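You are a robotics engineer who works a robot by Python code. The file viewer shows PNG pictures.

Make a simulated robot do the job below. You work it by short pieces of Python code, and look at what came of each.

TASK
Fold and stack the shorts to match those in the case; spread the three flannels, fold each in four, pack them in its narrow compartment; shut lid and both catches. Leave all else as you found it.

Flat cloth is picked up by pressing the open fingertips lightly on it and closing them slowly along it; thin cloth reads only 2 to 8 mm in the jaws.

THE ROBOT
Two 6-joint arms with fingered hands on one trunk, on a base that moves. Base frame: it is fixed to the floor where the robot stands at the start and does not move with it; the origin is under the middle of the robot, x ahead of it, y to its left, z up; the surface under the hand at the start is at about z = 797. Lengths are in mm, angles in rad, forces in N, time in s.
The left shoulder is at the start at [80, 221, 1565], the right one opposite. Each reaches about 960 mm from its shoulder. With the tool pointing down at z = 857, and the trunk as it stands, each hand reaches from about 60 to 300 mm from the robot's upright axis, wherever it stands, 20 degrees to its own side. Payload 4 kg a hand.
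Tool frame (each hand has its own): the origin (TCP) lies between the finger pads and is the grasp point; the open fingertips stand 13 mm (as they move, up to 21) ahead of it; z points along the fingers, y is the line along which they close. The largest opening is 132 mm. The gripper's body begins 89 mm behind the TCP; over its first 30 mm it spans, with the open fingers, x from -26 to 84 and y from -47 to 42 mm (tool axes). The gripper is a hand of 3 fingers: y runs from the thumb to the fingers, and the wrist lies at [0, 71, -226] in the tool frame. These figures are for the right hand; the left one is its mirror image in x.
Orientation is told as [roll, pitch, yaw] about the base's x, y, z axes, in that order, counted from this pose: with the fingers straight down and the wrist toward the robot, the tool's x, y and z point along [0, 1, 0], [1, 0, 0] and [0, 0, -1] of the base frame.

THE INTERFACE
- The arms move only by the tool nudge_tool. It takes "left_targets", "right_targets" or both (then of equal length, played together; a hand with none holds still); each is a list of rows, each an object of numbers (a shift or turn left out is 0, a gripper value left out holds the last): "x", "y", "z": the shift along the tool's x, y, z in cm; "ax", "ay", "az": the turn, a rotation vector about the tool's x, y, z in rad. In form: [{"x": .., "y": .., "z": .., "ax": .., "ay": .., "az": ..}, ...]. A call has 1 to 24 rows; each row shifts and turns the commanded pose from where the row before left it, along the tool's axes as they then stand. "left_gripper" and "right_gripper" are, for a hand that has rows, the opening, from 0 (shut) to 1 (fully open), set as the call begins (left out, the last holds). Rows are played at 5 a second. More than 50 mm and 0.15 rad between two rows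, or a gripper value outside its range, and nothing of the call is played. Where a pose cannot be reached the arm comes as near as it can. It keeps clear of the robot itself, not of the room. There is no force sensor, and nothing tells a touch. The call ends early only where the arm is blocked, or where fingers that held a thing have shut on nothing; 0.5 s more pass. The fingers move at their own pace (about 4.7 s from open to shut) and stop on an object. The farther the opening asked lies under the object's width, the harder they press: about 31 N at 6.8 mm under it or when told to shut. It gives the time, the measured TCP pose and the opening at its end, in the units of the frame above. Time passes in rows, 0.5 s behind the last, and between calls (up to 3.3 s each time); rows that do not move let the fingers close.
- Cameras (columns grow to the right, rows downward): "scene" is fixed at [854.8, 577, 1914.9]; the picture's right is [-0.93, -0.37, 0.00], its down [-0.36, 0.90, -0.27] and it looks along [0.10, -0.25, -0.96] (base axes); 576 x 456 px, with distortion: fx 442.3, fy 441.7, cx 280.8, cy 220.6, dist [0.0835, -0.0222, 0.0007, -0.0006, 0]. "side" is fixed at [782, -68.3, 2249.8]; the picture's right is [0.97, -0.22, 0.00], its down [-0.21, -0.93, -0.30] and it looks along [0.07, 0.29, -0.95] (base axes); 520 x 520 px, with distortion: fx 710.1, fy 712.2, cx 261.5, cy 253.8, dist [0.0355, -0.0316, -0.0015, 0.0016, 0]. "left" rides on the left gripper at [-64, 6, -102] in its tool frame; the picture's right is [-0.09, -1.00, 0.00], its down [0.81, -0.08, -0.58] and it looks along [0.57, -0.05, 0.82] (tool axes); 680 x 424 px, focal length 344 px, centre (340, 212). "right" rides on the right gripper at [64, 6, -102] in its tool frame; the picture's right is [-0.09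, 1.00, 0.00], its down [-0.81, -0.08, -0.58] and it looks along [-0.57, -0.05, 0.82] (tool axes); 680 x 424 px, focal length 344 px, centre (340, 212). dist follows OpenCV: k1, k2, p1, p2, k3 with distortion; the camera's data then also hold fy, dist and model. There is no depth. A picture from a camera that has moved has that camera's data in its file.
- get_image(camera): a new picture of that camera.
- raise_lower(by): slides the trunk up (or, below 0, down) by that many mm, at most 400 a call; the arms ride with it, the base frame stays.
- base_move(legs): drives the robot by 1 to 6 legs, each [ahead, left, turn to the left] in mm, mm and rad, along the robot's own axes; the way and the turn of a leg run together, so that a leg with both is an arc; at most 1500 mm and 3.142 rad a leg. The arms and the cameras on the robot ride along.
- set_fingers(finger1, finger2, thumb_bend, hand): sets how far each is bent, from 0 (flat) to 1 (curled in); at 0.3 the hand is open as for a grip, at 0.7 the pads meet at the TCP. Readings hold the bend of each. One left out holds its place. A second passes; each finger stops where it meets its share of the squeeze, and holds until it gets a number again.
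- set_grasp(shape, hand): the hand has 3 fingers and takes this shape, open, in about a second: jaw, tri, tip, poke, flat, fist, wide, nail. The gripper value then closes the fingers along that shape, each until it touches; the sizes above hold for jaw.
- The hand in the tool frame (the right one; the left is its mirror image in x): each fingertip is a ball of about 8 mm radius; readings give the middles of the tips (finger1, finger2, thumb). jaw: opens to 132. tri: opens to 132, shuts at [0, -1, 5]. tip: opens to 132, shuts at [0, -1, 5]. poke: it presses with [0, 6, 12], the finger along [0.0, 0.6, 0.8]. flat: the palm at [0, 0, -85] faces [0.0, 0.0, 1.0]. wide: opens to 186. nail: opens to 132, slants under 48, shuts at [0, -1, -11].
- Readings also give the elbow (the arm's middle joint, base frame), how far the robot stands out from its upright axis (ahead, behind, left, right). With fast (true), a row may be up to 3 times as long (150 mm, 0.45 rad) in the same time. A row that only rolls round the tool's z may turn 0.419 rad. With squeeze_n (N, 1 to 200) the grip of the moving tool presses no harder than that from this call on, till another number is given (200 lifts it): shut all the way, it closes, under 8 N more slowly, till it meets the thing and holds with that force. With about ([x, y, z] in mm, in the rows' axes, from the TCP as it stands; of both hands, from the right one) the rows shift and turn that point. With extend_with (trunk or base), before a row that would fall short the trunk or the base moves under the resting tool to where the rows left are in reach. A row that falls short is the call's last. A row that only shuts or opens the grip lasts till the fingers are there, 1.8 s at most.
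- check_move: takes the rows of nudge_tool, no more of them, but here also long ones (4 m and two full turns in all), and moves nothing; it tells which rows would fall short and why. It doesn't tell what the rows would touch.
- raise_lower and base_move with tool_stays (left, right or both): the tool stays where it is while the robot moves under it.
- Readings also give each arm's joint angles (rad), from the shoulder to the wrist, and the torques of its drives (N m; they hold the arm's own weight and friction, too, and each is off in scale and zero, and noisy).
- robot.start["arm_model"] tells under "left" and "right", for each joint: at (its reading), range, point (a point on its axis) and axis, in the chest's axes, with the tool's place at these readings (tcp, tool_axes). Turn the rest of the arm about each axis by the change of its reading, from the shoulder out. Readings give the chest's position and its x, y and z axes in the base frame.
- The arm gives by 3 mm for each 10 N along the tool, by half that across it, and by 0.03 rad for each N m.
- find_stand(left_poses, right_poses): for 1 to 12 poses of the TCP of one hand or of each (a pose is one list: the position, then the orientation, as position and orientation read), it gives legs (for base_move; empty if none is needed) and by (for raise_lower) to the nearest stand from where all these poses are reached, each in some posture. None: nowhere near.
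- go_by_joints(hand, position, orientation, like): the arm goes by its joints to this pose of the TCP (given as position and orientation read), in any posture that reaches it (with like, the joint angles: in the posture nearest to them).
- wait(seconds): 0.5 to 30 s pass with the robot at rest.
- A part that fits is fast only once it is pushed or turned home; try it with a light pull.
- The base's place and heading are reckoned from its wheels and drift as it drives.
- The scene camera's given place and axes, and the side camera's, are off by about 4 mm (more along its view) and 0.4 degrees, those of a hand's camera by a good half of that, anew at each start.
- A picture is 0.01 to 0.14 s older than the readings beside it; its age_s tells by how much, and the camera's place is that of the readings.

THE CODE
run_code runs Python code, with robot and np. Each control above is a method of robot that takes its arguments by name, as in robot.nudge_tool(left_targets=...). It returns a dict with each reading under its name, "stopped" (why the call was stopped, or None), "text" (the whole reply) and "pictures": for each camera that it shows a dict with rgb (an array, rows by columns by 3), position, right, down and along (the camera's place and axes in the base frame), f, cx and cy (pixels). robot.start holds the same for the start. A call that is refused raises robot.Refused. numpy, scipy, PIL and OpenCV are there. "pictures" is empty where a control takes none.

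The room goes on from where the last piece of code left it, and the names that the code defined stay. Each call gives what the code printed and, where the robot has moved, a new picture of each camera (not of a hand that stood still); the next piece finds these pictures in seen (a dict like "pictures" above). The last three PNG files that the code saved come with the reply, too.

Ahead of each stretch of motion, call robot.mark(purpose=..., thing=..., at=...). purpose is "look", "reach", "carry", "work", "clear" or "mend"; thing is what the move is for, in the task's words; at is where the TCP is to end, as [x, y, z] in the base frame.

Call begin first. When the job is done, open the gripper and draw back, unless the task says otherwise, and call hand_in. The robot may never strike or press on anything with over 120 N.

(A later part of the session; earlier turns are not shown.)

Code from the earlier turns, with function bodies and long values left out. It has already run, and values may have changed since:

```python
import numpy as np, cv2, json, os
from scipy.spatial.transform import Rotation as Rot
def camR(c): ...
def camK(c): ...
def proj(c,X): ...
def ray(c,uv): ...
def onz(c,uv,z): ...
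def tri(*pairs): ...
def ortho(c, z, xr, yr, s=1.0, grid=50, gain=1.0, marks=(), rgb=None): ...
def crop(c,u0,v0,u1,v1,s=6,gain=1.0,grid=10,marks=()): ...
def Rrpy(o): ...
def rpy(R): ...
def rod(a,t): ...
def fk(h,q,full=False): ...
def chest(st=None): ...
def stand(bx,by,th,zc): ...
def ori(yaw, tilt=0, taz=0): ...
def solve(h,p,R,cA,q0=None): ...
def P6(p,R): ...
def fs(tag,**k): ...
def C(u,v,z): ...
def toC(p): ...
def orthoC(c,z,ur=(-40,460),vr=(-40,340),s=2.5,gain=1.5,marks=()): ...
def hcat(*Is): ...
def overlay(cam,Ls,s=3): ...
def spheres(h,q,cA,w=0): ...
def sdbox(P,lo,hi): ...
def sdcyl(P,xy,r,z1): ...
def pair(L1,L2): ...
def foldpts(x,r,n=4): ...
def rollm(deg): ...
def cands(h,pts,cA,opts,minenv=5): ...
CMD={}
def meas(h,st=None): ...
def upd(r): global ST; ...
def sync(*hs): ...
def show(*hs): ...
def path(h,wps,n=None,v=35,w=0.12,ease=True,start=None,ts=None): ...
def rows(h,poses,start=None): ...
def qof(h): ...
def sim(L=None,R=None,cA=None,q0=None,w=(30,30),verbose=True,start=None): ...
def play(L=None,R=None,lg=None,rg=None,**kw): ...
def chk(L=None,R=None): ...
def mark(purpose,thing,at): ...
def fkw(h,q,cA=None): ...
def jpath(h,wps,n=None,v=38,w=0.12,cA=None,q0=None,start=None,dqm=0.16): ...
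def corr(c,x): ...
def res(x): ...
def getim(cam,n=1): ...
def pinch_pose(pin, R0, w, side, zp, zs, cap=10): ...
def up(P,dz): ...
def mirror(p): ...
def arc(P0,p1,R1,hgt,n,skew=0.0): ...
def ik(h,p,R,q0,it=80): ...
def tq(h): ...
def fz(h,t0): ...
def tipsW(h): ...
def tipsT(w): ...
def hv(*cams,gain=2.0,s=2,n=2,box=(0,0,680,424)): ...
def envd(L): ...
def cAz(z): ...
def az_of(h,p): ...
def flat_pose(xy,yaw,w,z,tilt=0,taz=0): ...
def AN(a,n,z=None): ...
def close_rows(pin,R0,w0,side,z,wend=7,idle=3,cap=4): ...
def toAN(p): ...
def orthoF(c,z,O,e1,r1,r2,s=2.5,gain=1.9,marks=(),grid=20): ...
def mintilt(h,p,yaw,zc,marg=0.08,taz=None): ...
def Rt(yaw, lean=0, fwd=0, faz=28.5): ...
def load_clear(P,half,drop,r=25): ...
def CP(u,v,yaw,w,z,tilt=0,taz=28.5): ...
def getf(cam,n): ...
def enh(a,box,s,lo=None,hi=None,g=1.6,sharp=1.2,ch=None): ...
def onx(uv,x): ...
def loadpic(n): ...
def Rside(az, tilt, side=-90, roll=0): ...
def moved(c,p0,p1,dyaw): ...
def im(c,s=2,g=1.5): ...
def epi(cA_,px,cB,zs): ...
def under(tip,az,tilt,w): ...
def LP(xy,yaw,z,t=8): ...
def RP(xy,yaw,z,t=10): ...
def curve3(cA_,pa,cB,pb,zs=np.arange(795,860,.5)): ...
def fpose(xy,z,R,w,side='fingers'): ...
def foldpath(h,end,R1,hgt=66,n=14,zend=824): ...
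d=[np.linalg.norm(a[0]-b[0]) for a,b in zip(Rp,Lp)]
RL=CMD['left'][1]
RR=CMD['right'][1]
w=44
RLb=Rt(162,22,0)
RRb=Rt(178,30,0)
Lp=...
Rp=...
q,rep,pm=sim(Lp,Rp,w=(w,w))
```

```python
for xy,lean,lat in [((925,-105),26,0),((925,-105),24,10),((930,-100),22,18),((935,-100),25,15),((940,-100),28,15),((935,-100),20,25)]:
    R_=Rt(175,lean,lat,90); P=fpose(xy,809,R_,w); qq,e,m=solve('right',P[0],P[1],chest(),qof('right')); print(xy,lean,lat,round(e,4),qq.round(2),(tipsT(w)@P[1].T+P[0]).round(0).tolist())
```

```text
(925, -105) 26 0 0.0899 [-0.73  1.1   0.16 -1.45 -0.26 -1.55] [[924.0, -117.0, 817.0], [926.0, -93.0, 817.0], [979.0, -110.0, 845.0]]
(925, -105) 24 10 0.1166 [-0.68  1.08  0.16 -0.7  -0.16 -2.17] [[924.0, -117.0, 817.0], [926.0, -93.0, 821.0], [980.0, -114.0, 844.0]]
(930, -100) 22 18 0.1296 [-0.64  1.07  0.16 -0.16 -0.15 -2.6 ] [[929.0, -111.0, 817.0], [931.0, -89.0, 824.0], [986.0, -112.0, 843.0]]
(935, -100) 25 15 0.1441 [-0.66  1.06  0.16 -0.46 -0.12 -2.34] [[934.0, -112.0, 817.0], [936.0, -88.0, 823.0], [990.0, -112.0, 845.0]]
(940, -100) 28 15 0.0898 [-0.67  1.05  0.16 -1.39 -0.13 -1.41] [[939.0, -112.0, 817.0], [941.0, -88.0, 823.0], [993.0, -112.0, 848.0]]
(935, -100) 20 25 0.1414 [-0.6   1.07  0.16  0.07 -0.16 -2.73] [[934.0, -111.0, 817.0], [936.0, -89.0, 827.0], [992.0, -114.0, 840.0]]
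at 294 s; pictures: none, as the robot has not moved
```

```python
mark('work','orange flannel: first fold',CMD['left'][0])
r=robot.raise_lower(by=-100,tool_stays='both'); upd(r); sync(); show()
Lp=path('left',[(CMD['left'][0]+[5,-1,0],Rt(163,16,0)),fpose((880,70),810,Rt(163,20,0),36),fpose((915,55),808,RLb,w),fpose((958,38),809,RLb,w),fpose((968,40),840,RLb,w)],n=14,ts=[2,5.5,8.5,11.5,14])
RRb=Rt(178,27,0)
Rp=path('right',[(CMD['right'][0]+[5,0,0],Rt(178,20,0)),fpose((880,-117),810,Rt(178,23,0),36),fpose((910,-104),808,RRb,w),fpose((944,-88),809,RRb,w),fpose((948,-95),840,RRb,w)],n=14,ts=[2,5.5,8.5,11.5,14])
q,rep,pm=sim(Lp,Rp,w=(w,w))
if max(rep[h]['err'] for h in rep)<1e-3 and pm[0]>10:
    mark('work','orange flannel: first fold, lay the edge down',Lp[-1][0])
    r=play(Lp,Rp,lg=w,rg=w); show()
    S=getim('scene',2); D=getim('side',2); La=getim('left',1); Ra=getim('right',1)
    hcat(ortho(S,802,(720,1020),(-200,170),s=2,gain=1.5),ortho(D,802,(720,1020),(-200,170),s=2,gain=1.5)).save('a.png')
    hcat(ortho(La,802,(780,1000),(-190,170),s=2,gain=1.8),ortho(Ra,802,(780,1000),(-190,170),s=2,gain=2.2)).save('b.png')
```

```text
left [878.3  72.7 827.8] err [0. 0. 0.] [0. 0. 0.] w 1.4 tips [[-12.4, 6.4, 4.7], [11.7, 5.2, 3.2], [-0.5, -8.6, 3.2]] q [0.428, 0.227, 0.0, 1.957, 0.197, -1.258, 2.939] tq [-0.14, 13.73, -0.76, 8.37, 0.38, 0.93, -0.06]
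right [ 880.2 -120.9  828.5] err [0. 0. 0.] [0. 0. 0.] w 0.0 tips [[12.6, 4.0, 5.1], [-12.0, 5.3, 4.8], [0.5, -9.8, 2.9]] q [-0.714, 0.763, 0.0, 1.051, -0.298, -0.836, -2.798] tq [-1.03, 21.6, 0.33, 3.28, -0.41, 0.73, 0.16]
t 296.0 stopped None chest [165.0, -24.6, 1222.7] base [159.4, -23.3, -0.486]
left n 14 {'err': 0.0, 'marg': 0.065, 'env': (58, 'heapg', 2), 'dq': 0.073, 'step': 20.385, 'rot': 0.023, 'sing': 0.986} q [ 0.38  0.47  1.64  0.21 -1.05  2.94]
right n 14 {'err': 0.062, 'marg': 0.152, 'env': (73, 'bottle', 0), 'dq': 0.36, 'step': 17.089, 'rot': 0.027, 'sing': 0.327, 'first_bad': 10.0} q [-0.73  1.17  0.29 -0.7  -0.4  -2.37]
arm gap (48, 10)
at 296 s; pictures: scene, side
```

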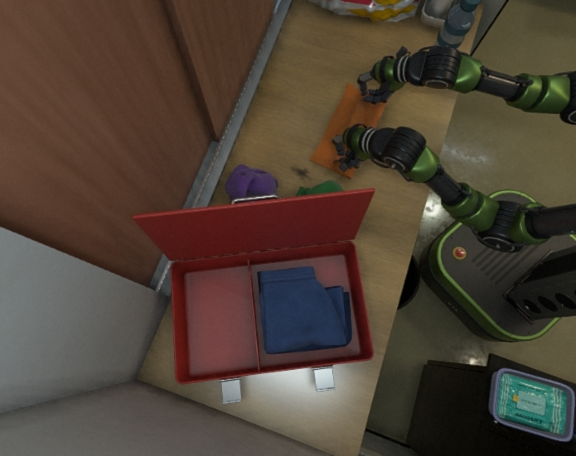

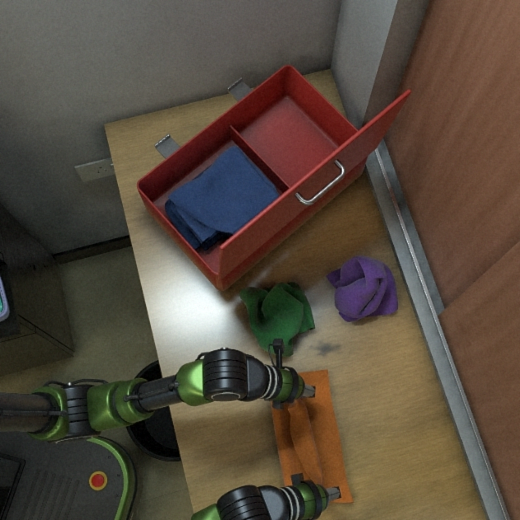

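```python
RRb=Rt(178,30,0)
Rp=path('right',[(CMD['right'][0]+[5,0,0],Rt(178,20,0)),fpose((880,-117),810,Rt(178,24,0),36),fpose((908,-106),808,RRb,w),fpose((936,-94),809,RRb,w),fpose((930,-105),845,RRb,w)],n=14,ts=[2,5.5,8.5,11.5,14])
q,rep,pm=sim(Lp,Rp,w=(w,w))
if max(rep[h]['err'] for h in rep)<1e-3 and pm[0]>10:
    mark('work','orange flannel: first fold, lay the edge down',Lp[-1][0])
    r=play(Lp,Rp,lg=w,rg=w); show()
    S=getim('scene',2); D=getim('side',2); La=getim('left',1); Ra=getim('right',1)
    hcat(ortho(S,802,(720,1020),(-200,170),s=2,gain=1.5),ortho(D,802,(720,1020),(-200,170),s=2,gain=1.5)).save('a.png')
    hcat(ortho(La,802,(780,1000),(-190,170),s=2,gain=1.8),ortho(Ra,802,(780,1000),(-190,170),s=2,gain=2.2)).save('b.png')
```

```text
left n 14 {'err': 0.0, 'marg': 0.065, 'env': (58, 'heapg', 2), 'dq': 0.073, 'step': 20.385, 'rot': 0.023, 'sing': 0.986} q [ 0.38  0.47  1.64  0.21 -1.05  2.94]
right n 14 {'err': 0.0, 'marg': 0.209, 'env': (73, 'bottle', 0), 'dq': 0.161, 'step': 16.124, 'rot': 0.04, 'sing': 0.41} q [-0.73  0.93  0.76 -0.51 -0.54 -2.6 ]
arm gap (52, 10)
left [991.9  31.7 864.6] err [-0.8 -0.3  0.1] [-0.003 -0.002 -0.001] w 45.0 tips [[-11.8, 29.8, 5.3], [11.6, 30.1, 4.3], [0.3, -30.5, 3.9]] q [0.38, 0.461, 0.0, 1.656, 0.215, -1.049, 2.936] tq [-0.49, 17.57, -0.82, 9.23, 0.27, 0.91, 0.01]
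right [ 952.9 -106.2  872.2] err [-0.5 -0.4 -0.8] [ 0.002 -0.    -0.001] w 44.6 tips [[11.8, 30.1, 5.3], [-11.9, 30.7, 5.0], [-0.2, -31.0, 3.5]] q [-0.726, 0.922, 0.0, 0.782, -0.508, -0.55, -2.602] tq [-0.5, 23.57, -0.1, 3.78, -0.53, 0.86, 0.15]
t 300.1 stopped None chest [165.5, -24.6, 1222.9] base [159.4, -23.3, -0.486]
at 300 s; pictures: scene, right, left, side, a.png, b.png
```

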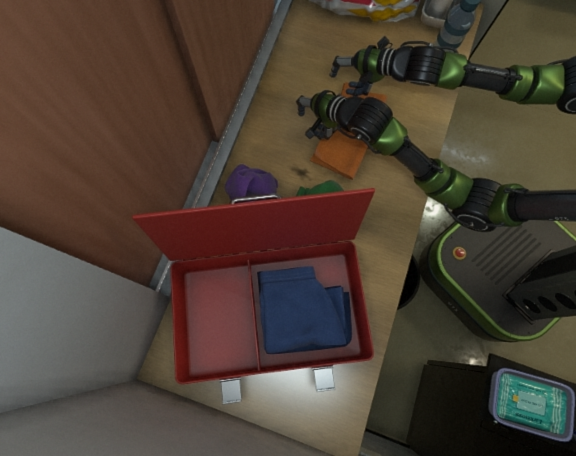

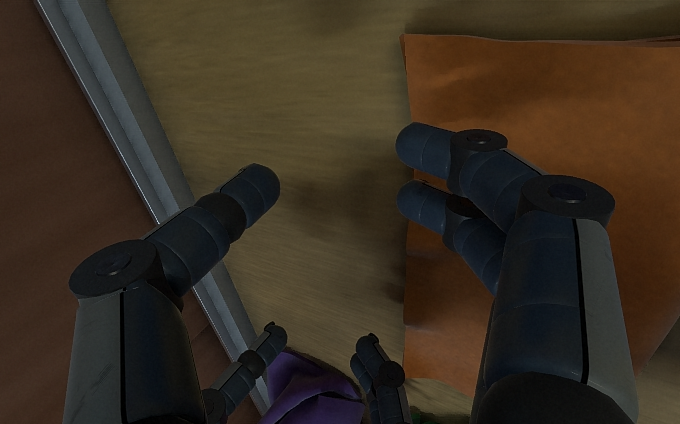

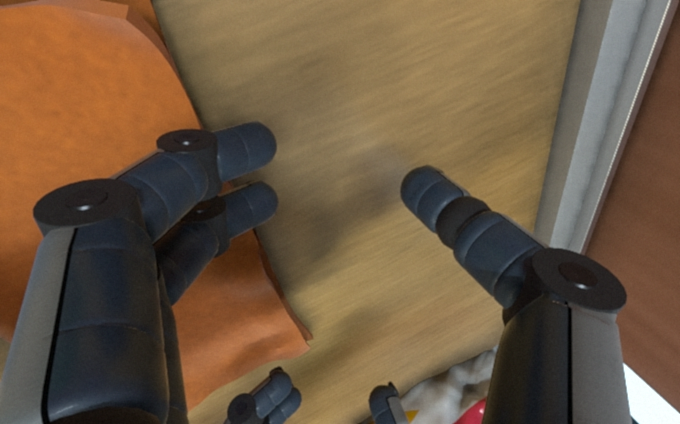

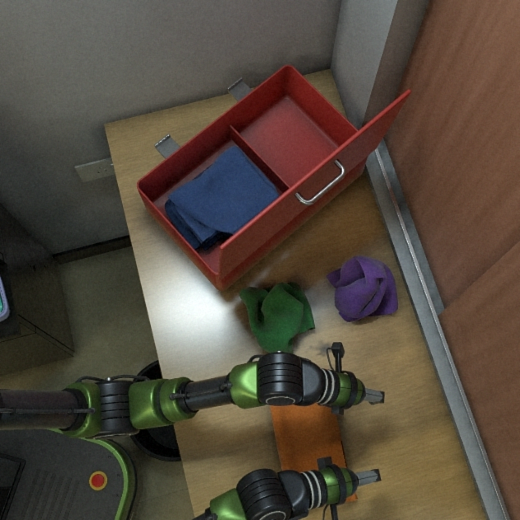

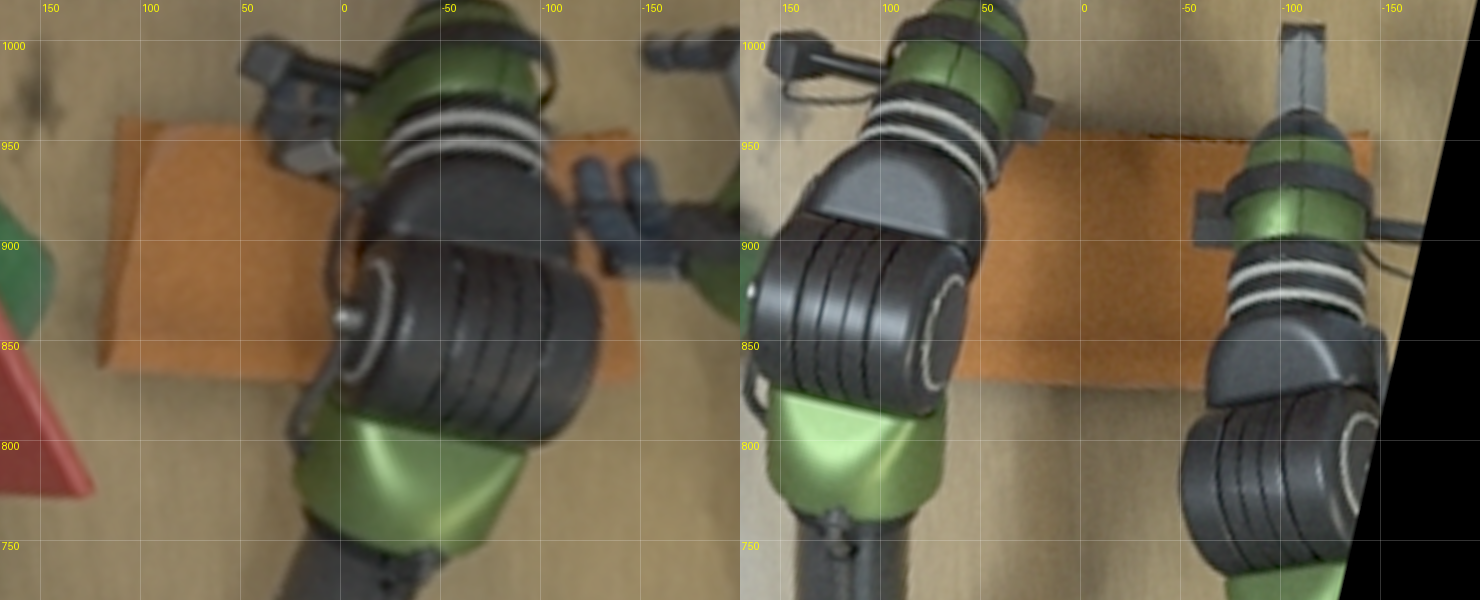

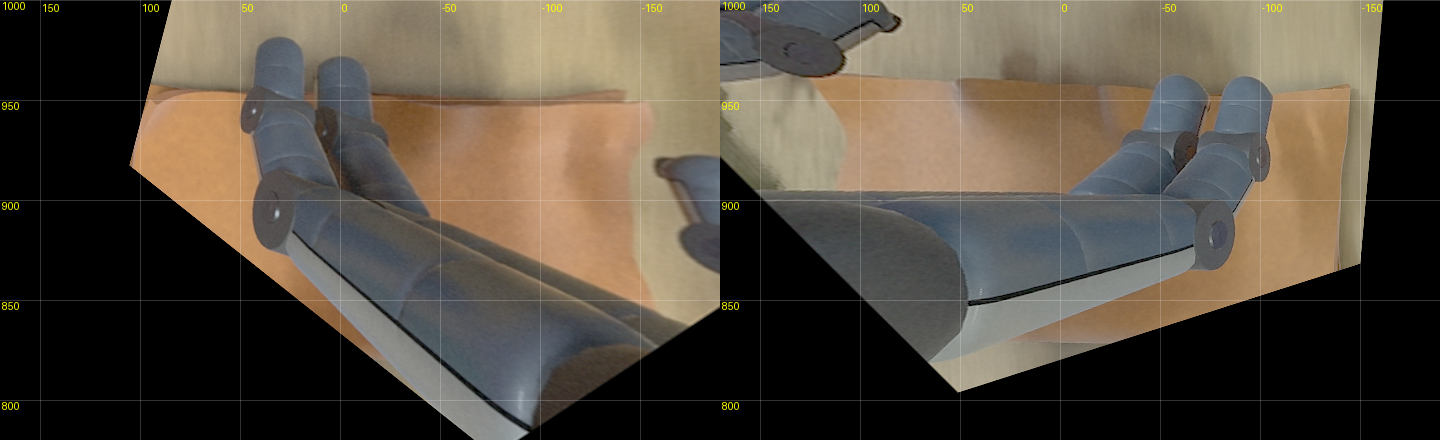

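```python
W2=38; Y2=88; pin2=(897,52)
PL0=pinch_pose(pin2,ori(Y2),W2,'thumb',799.5,799.5,4)
Lp=path('left',[((945,65,875),Rt(125,10,0)),up(PL0,50)],n=16)
RREST=((650,-150,990),ori(22,100,22))
Rp=path('right',[((880,-130,930),Rt(150,35,0)),((760,-150,990),ori(85,65,15)),RREST],n=26)
q,rep,pm=sim(Lp,Rp,w=(44,44))
Lt=path('left',[((897,-120,830),Rt(Y2,18,0))],n=10,start=PL0)
sim(Lt,None,q0=q,w=(44,44),start={'left':PL0})
```

```text
left n 16 {'err': 0.03, 'marg': 0.0, 'env': (49, 'heapg', 14), 'dq': 0.094, 'step': 8.937, 'rot': 0.095, 'sing': 1.077, 'first_bad': 14.0} q [ 0.51  0.63  1.49  0.76 -2.01  1.9 ]
right n 26 {'err': 0.0, 'marg': 0.265, 'env': (28, 'bottle', 14), 'dq': 0.148, 'step': 28.669, 'rot': 0.14, 'sing': 0.617} q [-0.55 -0.08  2.3   0.3  -1.21 -0.27]
arm gap (64, 0)
left n 10 {'err': 0.0, 'marg': 0.073, 'env': (41, 'heapg', 0), 'dq': 0.073, 'step': 24.321, 'rot': 0.042, 'sing': 1.632} q [ 0.28  0.6   1.34  0.99 -1.63  1.97]
arm gap (144, 9)
at 300 s; pictures: none, as the robot has not moved
```

```python
Y2=94
PL0=pinch_pose(pin2,ori(Y2),W2,'thumb',799.5,799.5,4)
PH=(PL0[0]+[0,0,45],Rt(Y2+3,0,7,-10))
Lp=path('left',[((945,65,875),Rt(128,10,3,-10)),PH],n=16)
q,rep,pm=sim(Lp,Rp,w=(44,44))
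sim(path('left',[PL0],n=5,start=PH),None,q0=q,start={'left':PH})
if max(rep[h]['err'] for h in rep)<1e-3 and pm[0]>10:
    mark('reach','orange flannel: left end',PL0[0])
    r=play(Lp,Rp,lg=W2); show()
    S=getim('scene',2); D=getim('side',2); La=getim('left',1)
    hcat(ortho(S,803,(760,1020),(-200,170),s=2,gain=1.5),ortho(D,803,(760,1020),(-200,170),s=2,gain=1.5)).save('a.png')
    ortho(La,803,(780,1000),(-170,170),s=3,gain=1.8).save('b.png')
```

```text
left n 16 {'err': 0.0, 'marg': 0.107, 'env': (45, 'heapg', 15), 'dq': 0.087, 'step': 8.698, 'rot': 0.082, 'sing': 1.072} q [ 0.53  0.52  1.66  0.76 -1.88  1.96]
right n 26 {'err': 0.0, 'marg': 0.265, 'env': (28, 'bottle', 14), 'dq': 0.148, 'step': 28.669, 'rot': 0.14, 'sing': 0.617} q [-0.55 -0.08  2.3   0.3  -1.21 -0.27]
arm gap (63, 0)
left n 5 {'err': 0.0, 'marg': 0.11, 'env': (36, 'heapg', 3), 'dq': 0.056, 'step': 13.846, 'rot': 0.044, 'sing': 1.883} q [ 0.51  0.56  1.47  0.71 -1.9   1.9 ]
arm gap (193, 4)
left [894.   80.  857.2] err [-1.1  0.2 -0. ] [-0.006 -0.004 -0.003] w 37.4 tips [[-11.7, 27.6, 4.9], [12.2, 26.9, 4.4], [0.0, -28.3, 3.8]] q [0.532, 0.517, 0.0, 1.662, 0.771, -1.876, 1.96] tq [-0.39, 18.27, -0.8, 7.91, 0.73, 0.49, -0.1]
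right [ 649.2 -150.5  988.9] err [-0.8 -0.5 -1.1] [-0.004  0.003  0.001] w 44.6 tips [[11.8, 30.1, 5.3], [-11.9, 30.7, 5.0], [-0.2, -31.0, 3.5]] q [-0.55, -0.087, 0.0, 2.3, 0.297, -1.204, -0.278] tq [0.15, 7.46, 0.07, 3.54, 0.11, 1.12, 0.07]
t 306.1 stopped None chest [163.8, -24.8, 1222.9] base [159.4, -23.3, -0.486]
at 306 s; pictures: scene, right, left, side, a.png, b.png
```

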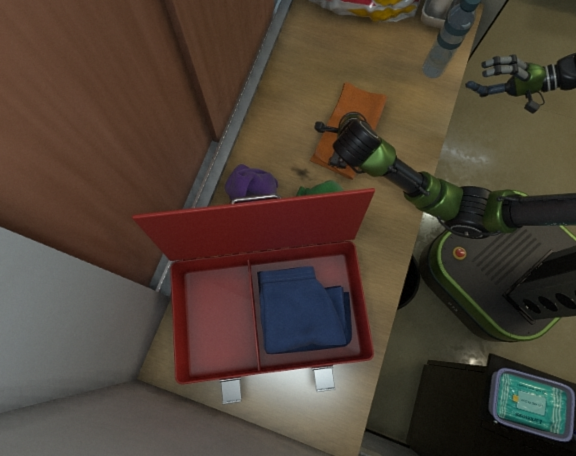

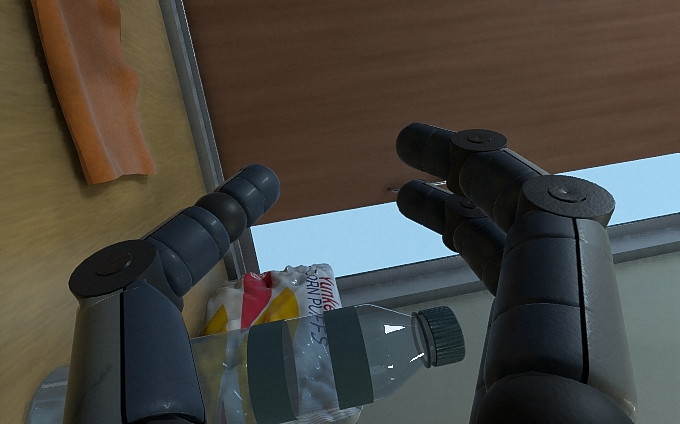

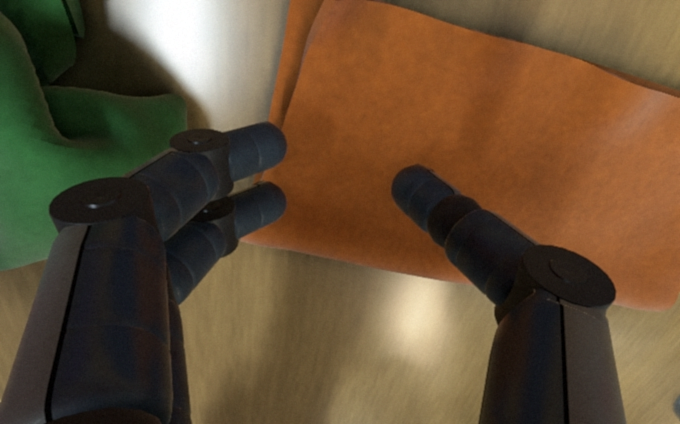

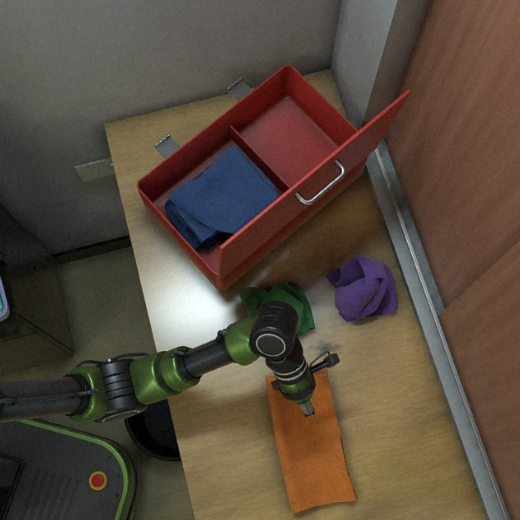

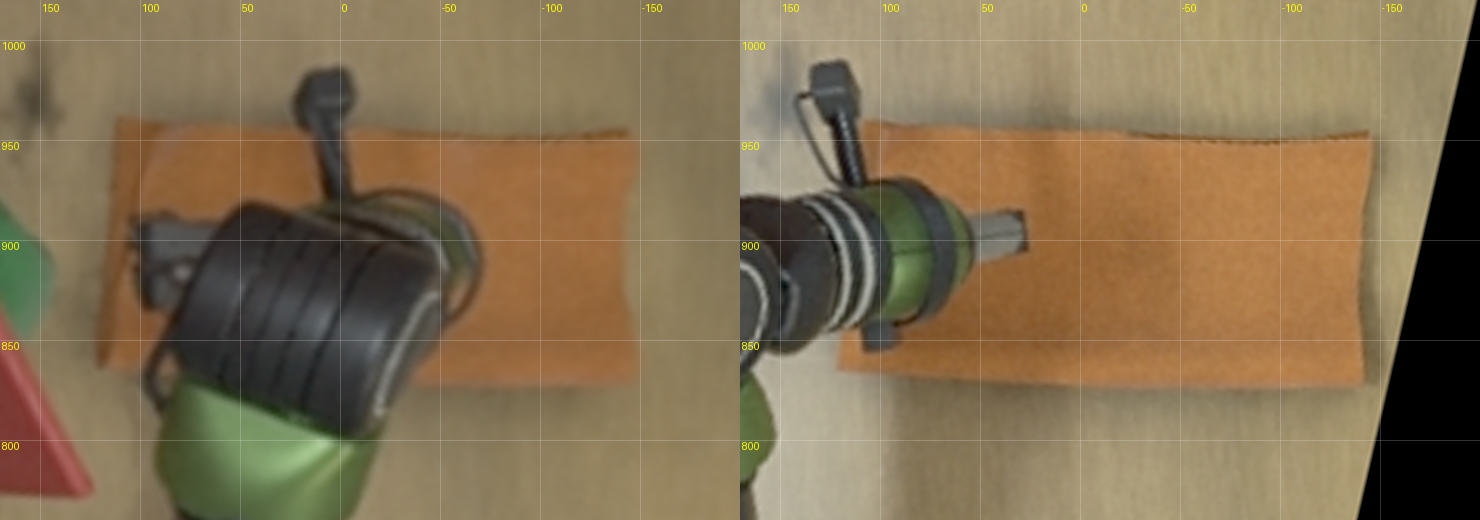

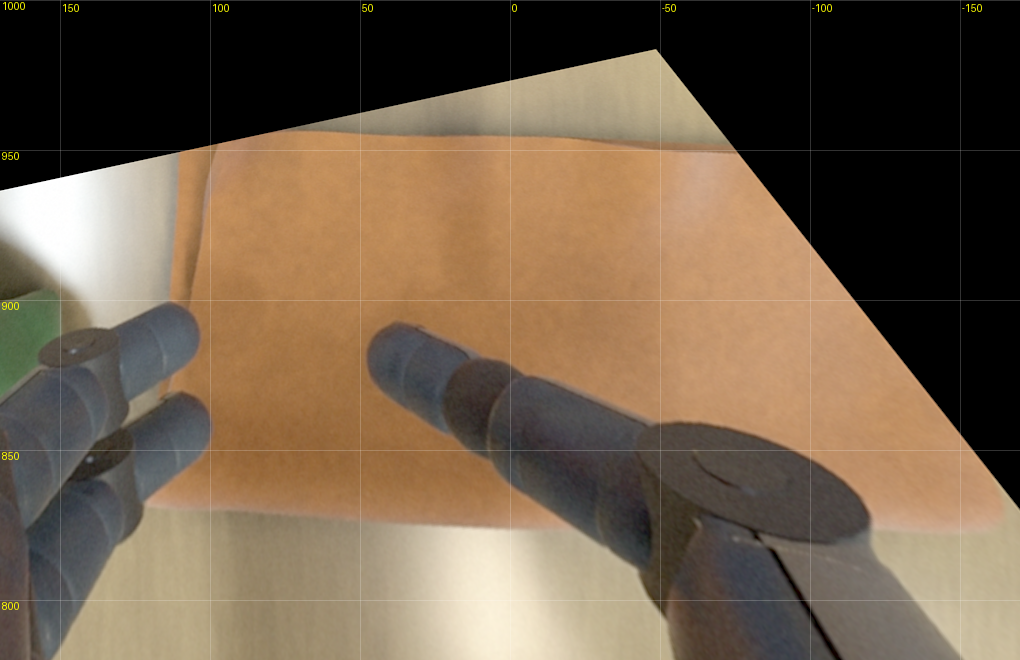

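```python
pin2=(899,50)
PL0=pinch_pose(pin2,ori(Y2),W2,'thumb',798.5,798.5,4)
r=play(path('left',[PL0],n=5),None); show('left')
r=play(close_rows(pin2,ori(Y2),W2,'thumb',799,wend=9),None,lg=0); show('left')
hv('left',s=2,gain=2.0,n=1).save('a.png')
```

```text
left [896.2  78.  815.8] err [-0.9  0.2  4.6] [-0.009 -0.008 -0.004] w 38.2 tips [[-11.7, 27.6, 4.9], [12.2, 26.9, 4.4], [0.0, -28.3, 3.8]] q [0.506, 0.559, 0.0, 1.475, 0.721, -1.892, 1.901] tq [-0.42, 14.95, -0.85, 5.6, 0.18, -0.09, -0.16]
t 307.5 stopped None chest [162.6, -25.0, 1223.1] base [159.4, -23.3, -0.486]
left [897.7  62.8 815.7] err [-0.4 -0.4  4. ] [-0.004 -0.004  0.   ] w 3.6 tips [[-11.7, 9.3, 4.8], [11.2, 8.0, 5.4], [-0.3, -11.4, 4.5]] q [0.461, 0.569, 0.0, 1.466, 0.667, -1.883, 1.925] tq [-0.16, 14.34, -0.65, 6.19, 0.18, 0.35, -0.07]
t 309.9 stopped None chest [162.8, -25.2, 1222.9] base [159.3, -23.3, -0.486]
at 310 s; pictures: scene, left, side, a.png
```

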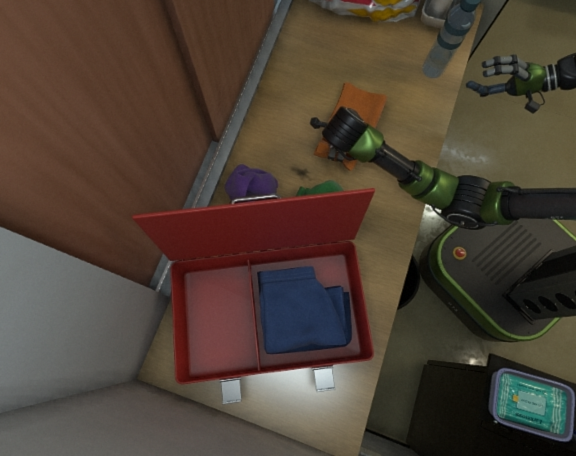

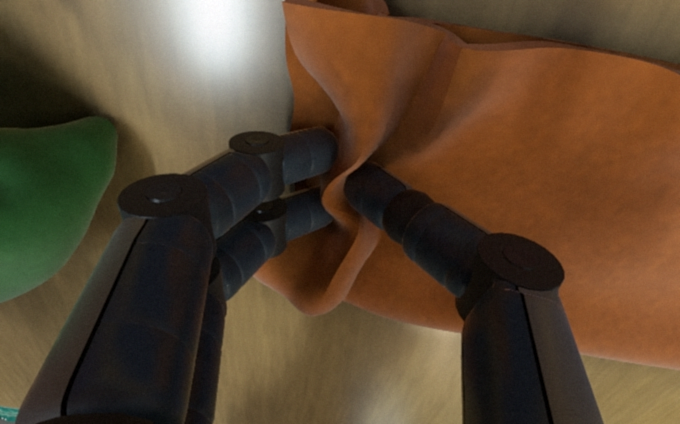

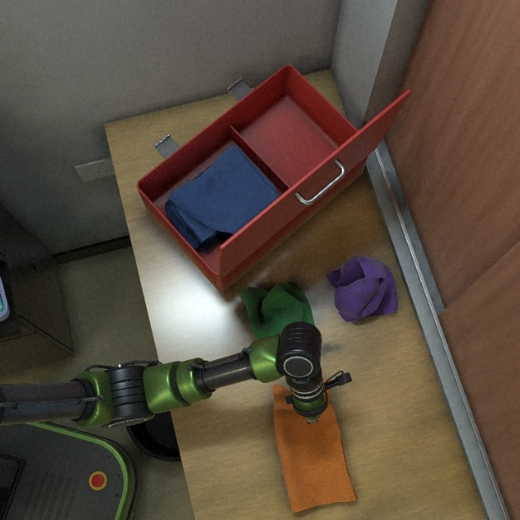

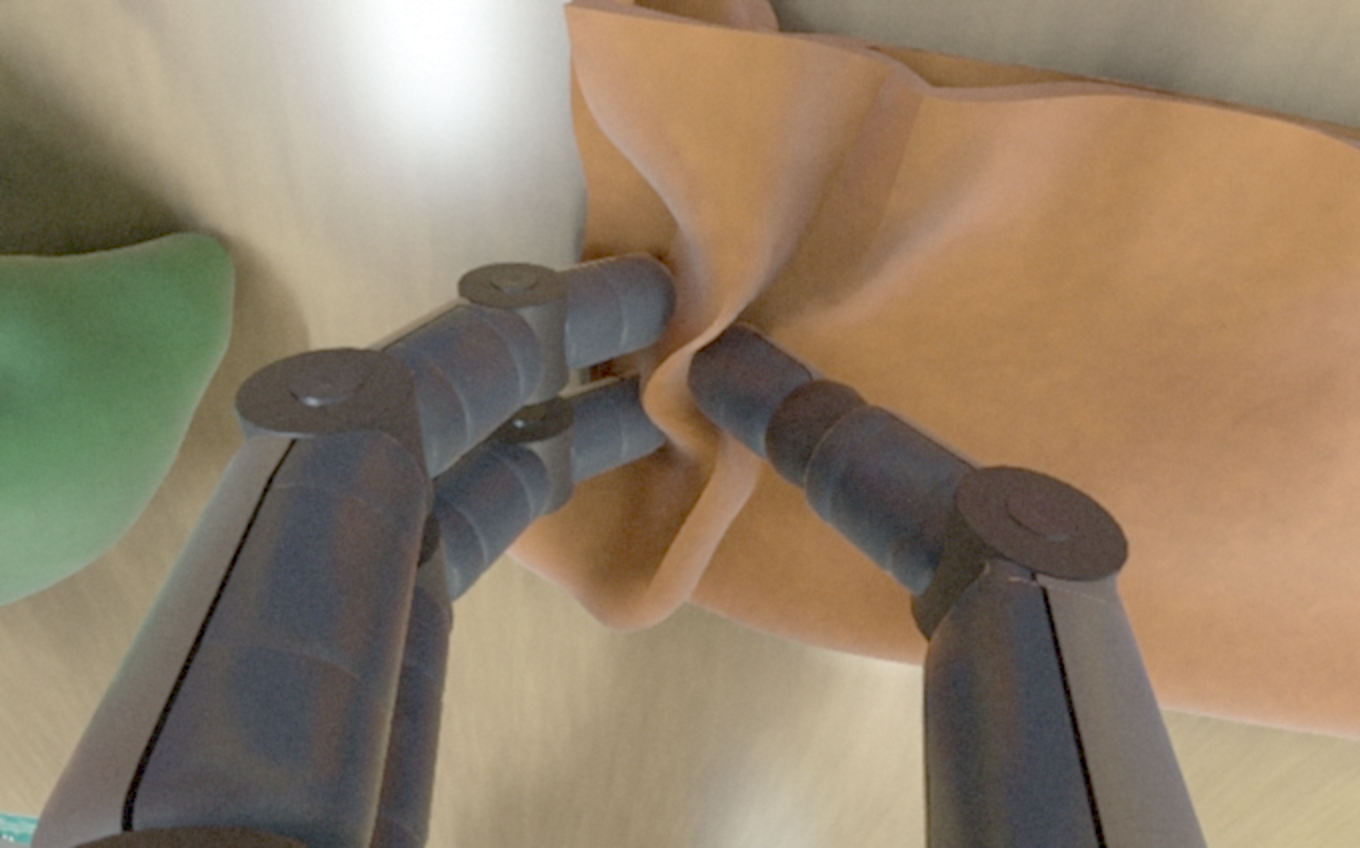

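```python
Lp=foldpath('left',(894,-58),Rt(92,16,4,-10),hgt=62,n=12,zend=832)
q,rep,pm=sim(Lp,None,w=(5,44))
if rep['left']['err']<1e-3 and pm[0]>10:
    mark('work','orange flannel: second fold',Lp[-1][0])
    r=play(Lp,None); show('left')
    S=getim('scene',2); D=getim('side',2); La=getim('left',1)
    hcat(ortho(S,803,(760,1020),(-200,170),s=2,gain=1.5),ortho(D,803,(760,1020),(-200,170),s=2,gain=1.5)).save('a.png')
    hv('left','right',s=1,gain=2.0,n=1).save('b.png')
```

```text
left n 12 {'err': 0.0, 'marg': 0.097, 'env': (63, 'heapg', 0), 'dq': 0.045, 'step': 17.009, 'rot': 0.047, 'sing': 1.665} q [ 0.38  0.52  1.49  0.97 -1.66  1.96]
arm gap (169, 11)
left [892.1 -57.  833.5] err [-1.9  1.   1.5] [-0.005 -0.001 -0.   ] w 4.3 tips [[-11.9, 8.1, 4.8], [12.4, 6.8, 4.4], [-0.2, -10.8, 2.7]] q [0.382, 0.51, 0.0, 1.515, 0.981, -1.669, 1.963] tq [-1.19, 17.29, -0.84, 7.16, 1.04, 0.55, -0.12]
t 313.1 stopped None chest [163.5, -24.9, 1223.0] base [159.4, -23.3, -0.486]
at 313 s; pictures: scene, left, side, a.png, b.png
```

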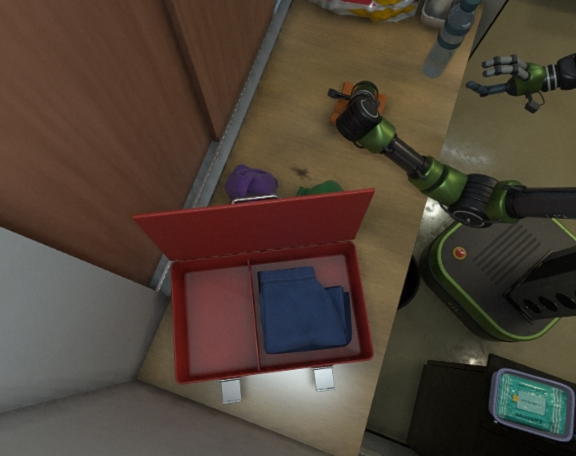

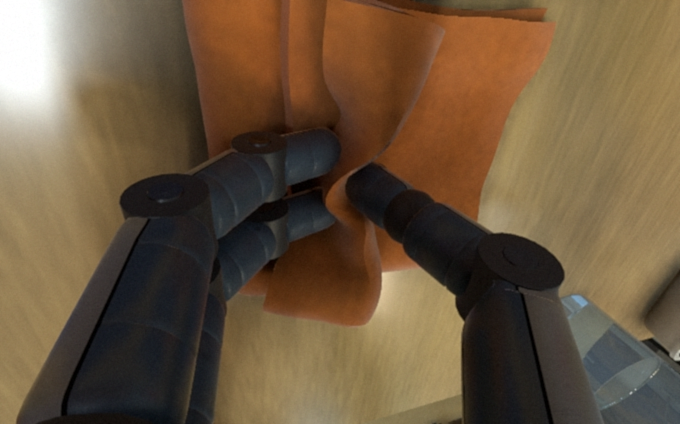

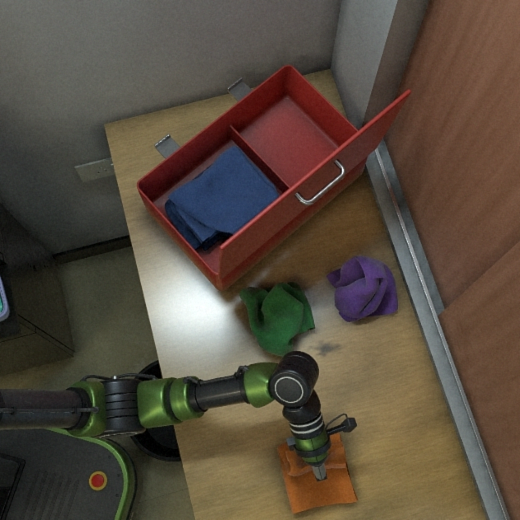

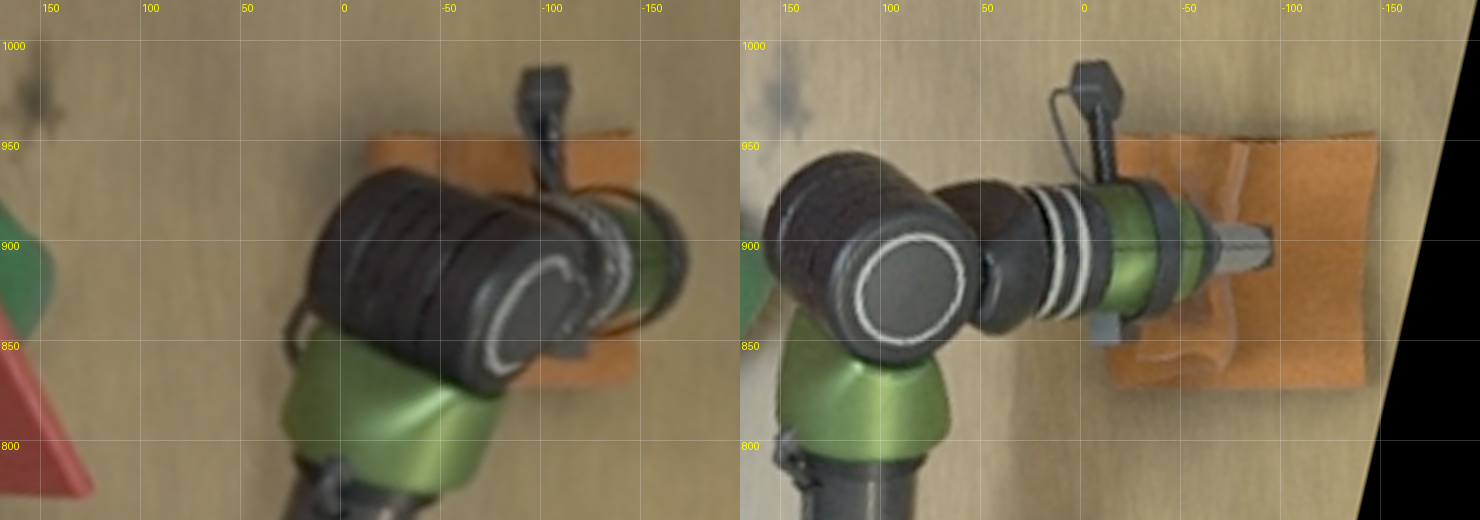

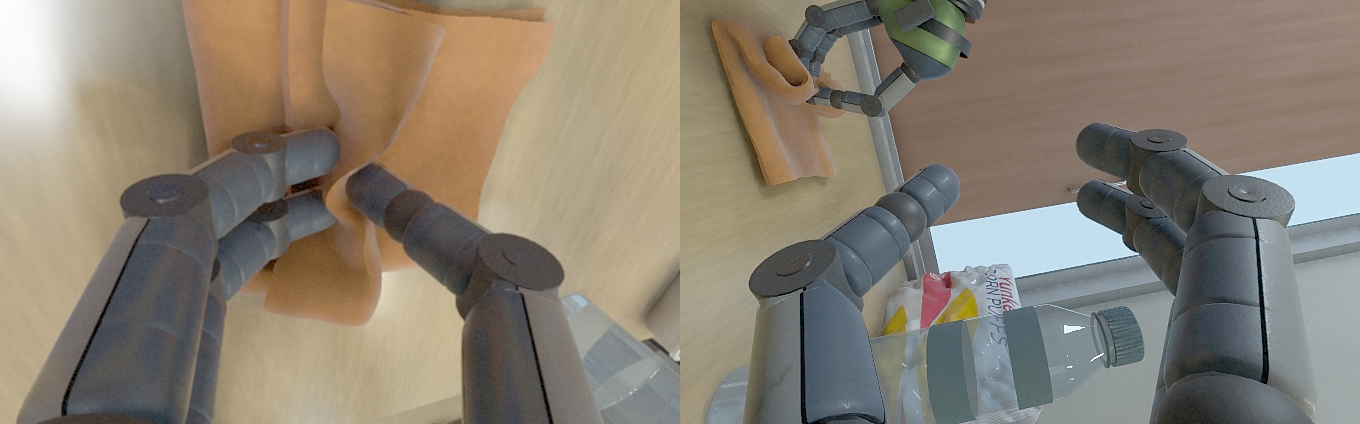

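```python
w=44; Rb_=Rt(92,22,3,-10)
r=play(path('left',[((894,-69,836),None)],n=2,ease=False),None)
Lp=path('left',[((894,-68,836),Rt(92,18,4,-10)),fpose((893,-48),817,Rb_,36),fpose((892,-95),814,Rb_,w),fpose((891,-148),814,Rb_,w),fpose((890,-140),850,Rt(92,16,4,-10),w)],n=16,ts=[2,5,9,13,16])
q,rep,pm=sim(Lp,None,w=(w,44))
if rep['left']['err']<1e-3 and pm[0]>10:
    mark('work','orange flannel: second fold, lay the edge down',Lp[-1][0])
    r=play(Lp,None,lg=w); show('left')
    S=getim('scene',2); D=getim('side',2); La=getim('left',1)
    hcat(ortho(S,808,(760,1020),(-200,100),s=3,gain=1.5),ortho(D,808,(760,1020),(-200,100),s=3,gain=1.5)).save('a.png')
    hv('left','right',s=1,gain=2.0,n=1).save('b.png')
```

```text
left n 16 {'err': 0.0, 'marg': 0.354, 'env': (72, 'table', 4), 'dq': 0.043, 'step': 18.743, 'rot': 0.038, 'sing': 1.475} q [ 0.18  0.6   1.47  0.89 -1.56  2.12]
arm gap (120, 15)
left [ 888.  -166.9  873.6] err [-2.   0.5  0.7] [-0.005  0.003 -0.006] w 44.3 tips [[-11.6, 29.8, 5.0], [11.5, 30.3, 6.4], [-0.3, -31.2, 3.8]] q [0.185, 0.597, 0.0, 1.489, 0.897, -1.569, 2.117] tq [0.51, 19.95, -0.76, 8.75, 0.99, 0.55, -0.03]
t 317.6 stopped None chest [164.0, -25.5, 1222.9] base [159.4, -23.3, -0.486]
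at 318 s; pictures: scene, left, side, a.png, b.png
```

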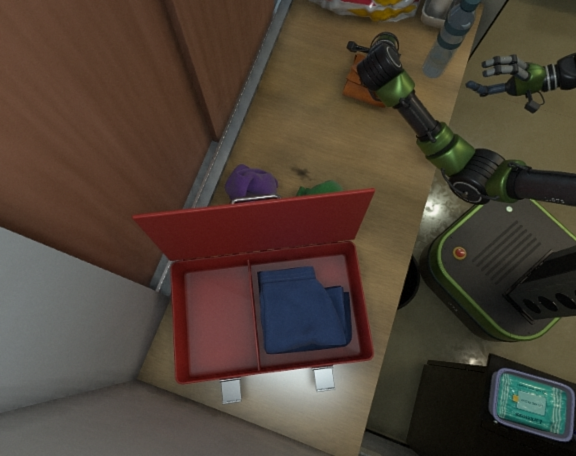

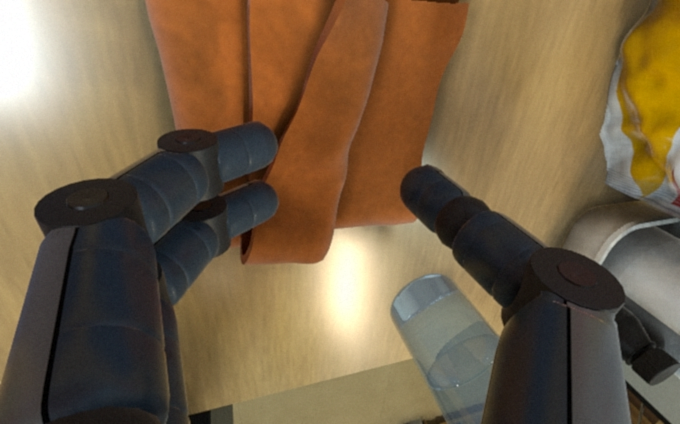

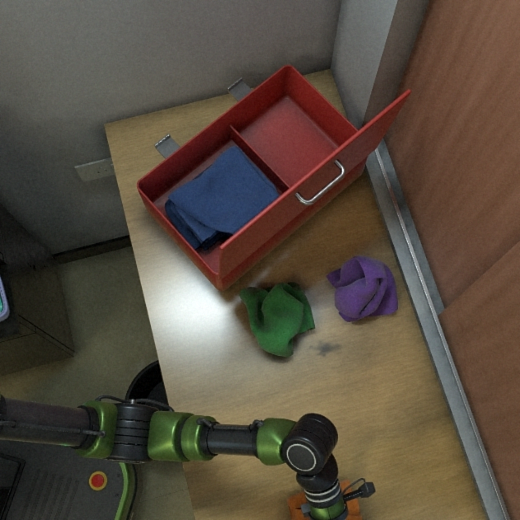

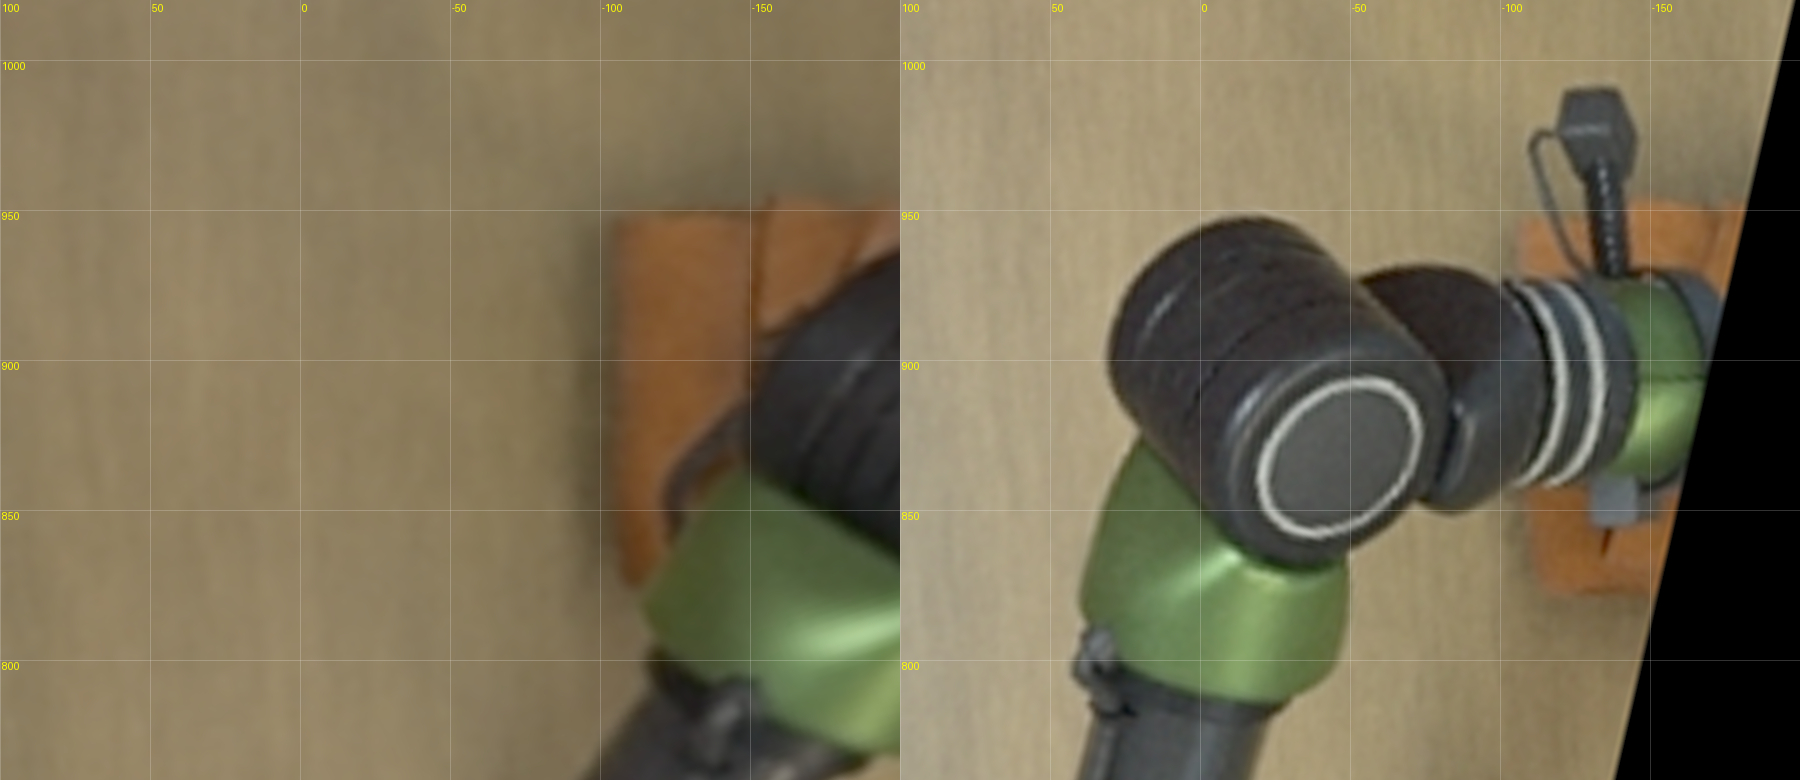

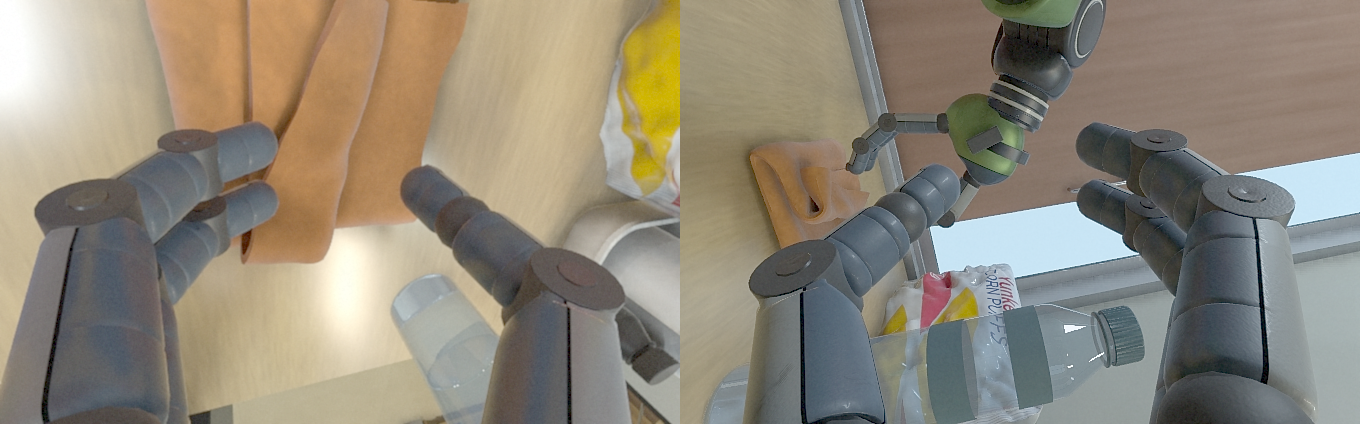

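```python
W3=28; Y3=90
PH=(np.array([885,-108,858.]),Rt(Y3,9,3,-15))
Lp=path('left',[PH],n=6)
q,rep,pm=sim(Lp,None,w=(W3,44))
mark('reach','orange flannel: closed fold',[885,-112,815])
r=play(Lp,None,lg=W3); show('left')
S=getim('scene',2); La=getim('left',1); Ra=getim('right',1)
hcat(ortho(La,808,(790,980),(-260,-70),s=4,gain=1.8,grid=20),ortho(S,808,(790,980),(-260,-70),s=4,gain=1.8,grid=20)).save('a.png')
crop(Ra,40,110,240,270,6,gain=2.5,grid=20).save('b.png')
```

```text
left n 6 {'err': 0.0, 'marg': 0.299, 'env': (81, 'table', 4), 'dq': 0.034, 'step': 14.458, 'rot': 0.03, 'sing': 1.578} q [ 0.25  0.59  1.51  0.83 -1.71  2.08]
arm gap (122, 0)
left [ 883.2 -107.6  857.9] err [-1.8  0.4 -0.1] [-0.005 -0.001 -0.003] w 27.4 tips [[-11.6, 22.2, 6.5], [12.3, 22.2, 4.6], [0.0, -23.5, 4.4]] q [0.246, 0.578, 0.0, 1.522, 0.838, -1.71, 2.079] tq [0.29, 19.52, -0.51, 8.16, 0.92, 0.62, -0.01]
t 319.2 stopped None chest [163.9, -25.4, 1222.9] base [159.4, -23.3, -0.486]
at 319 s; pictures: scene, left, side, a.png, b.png
```

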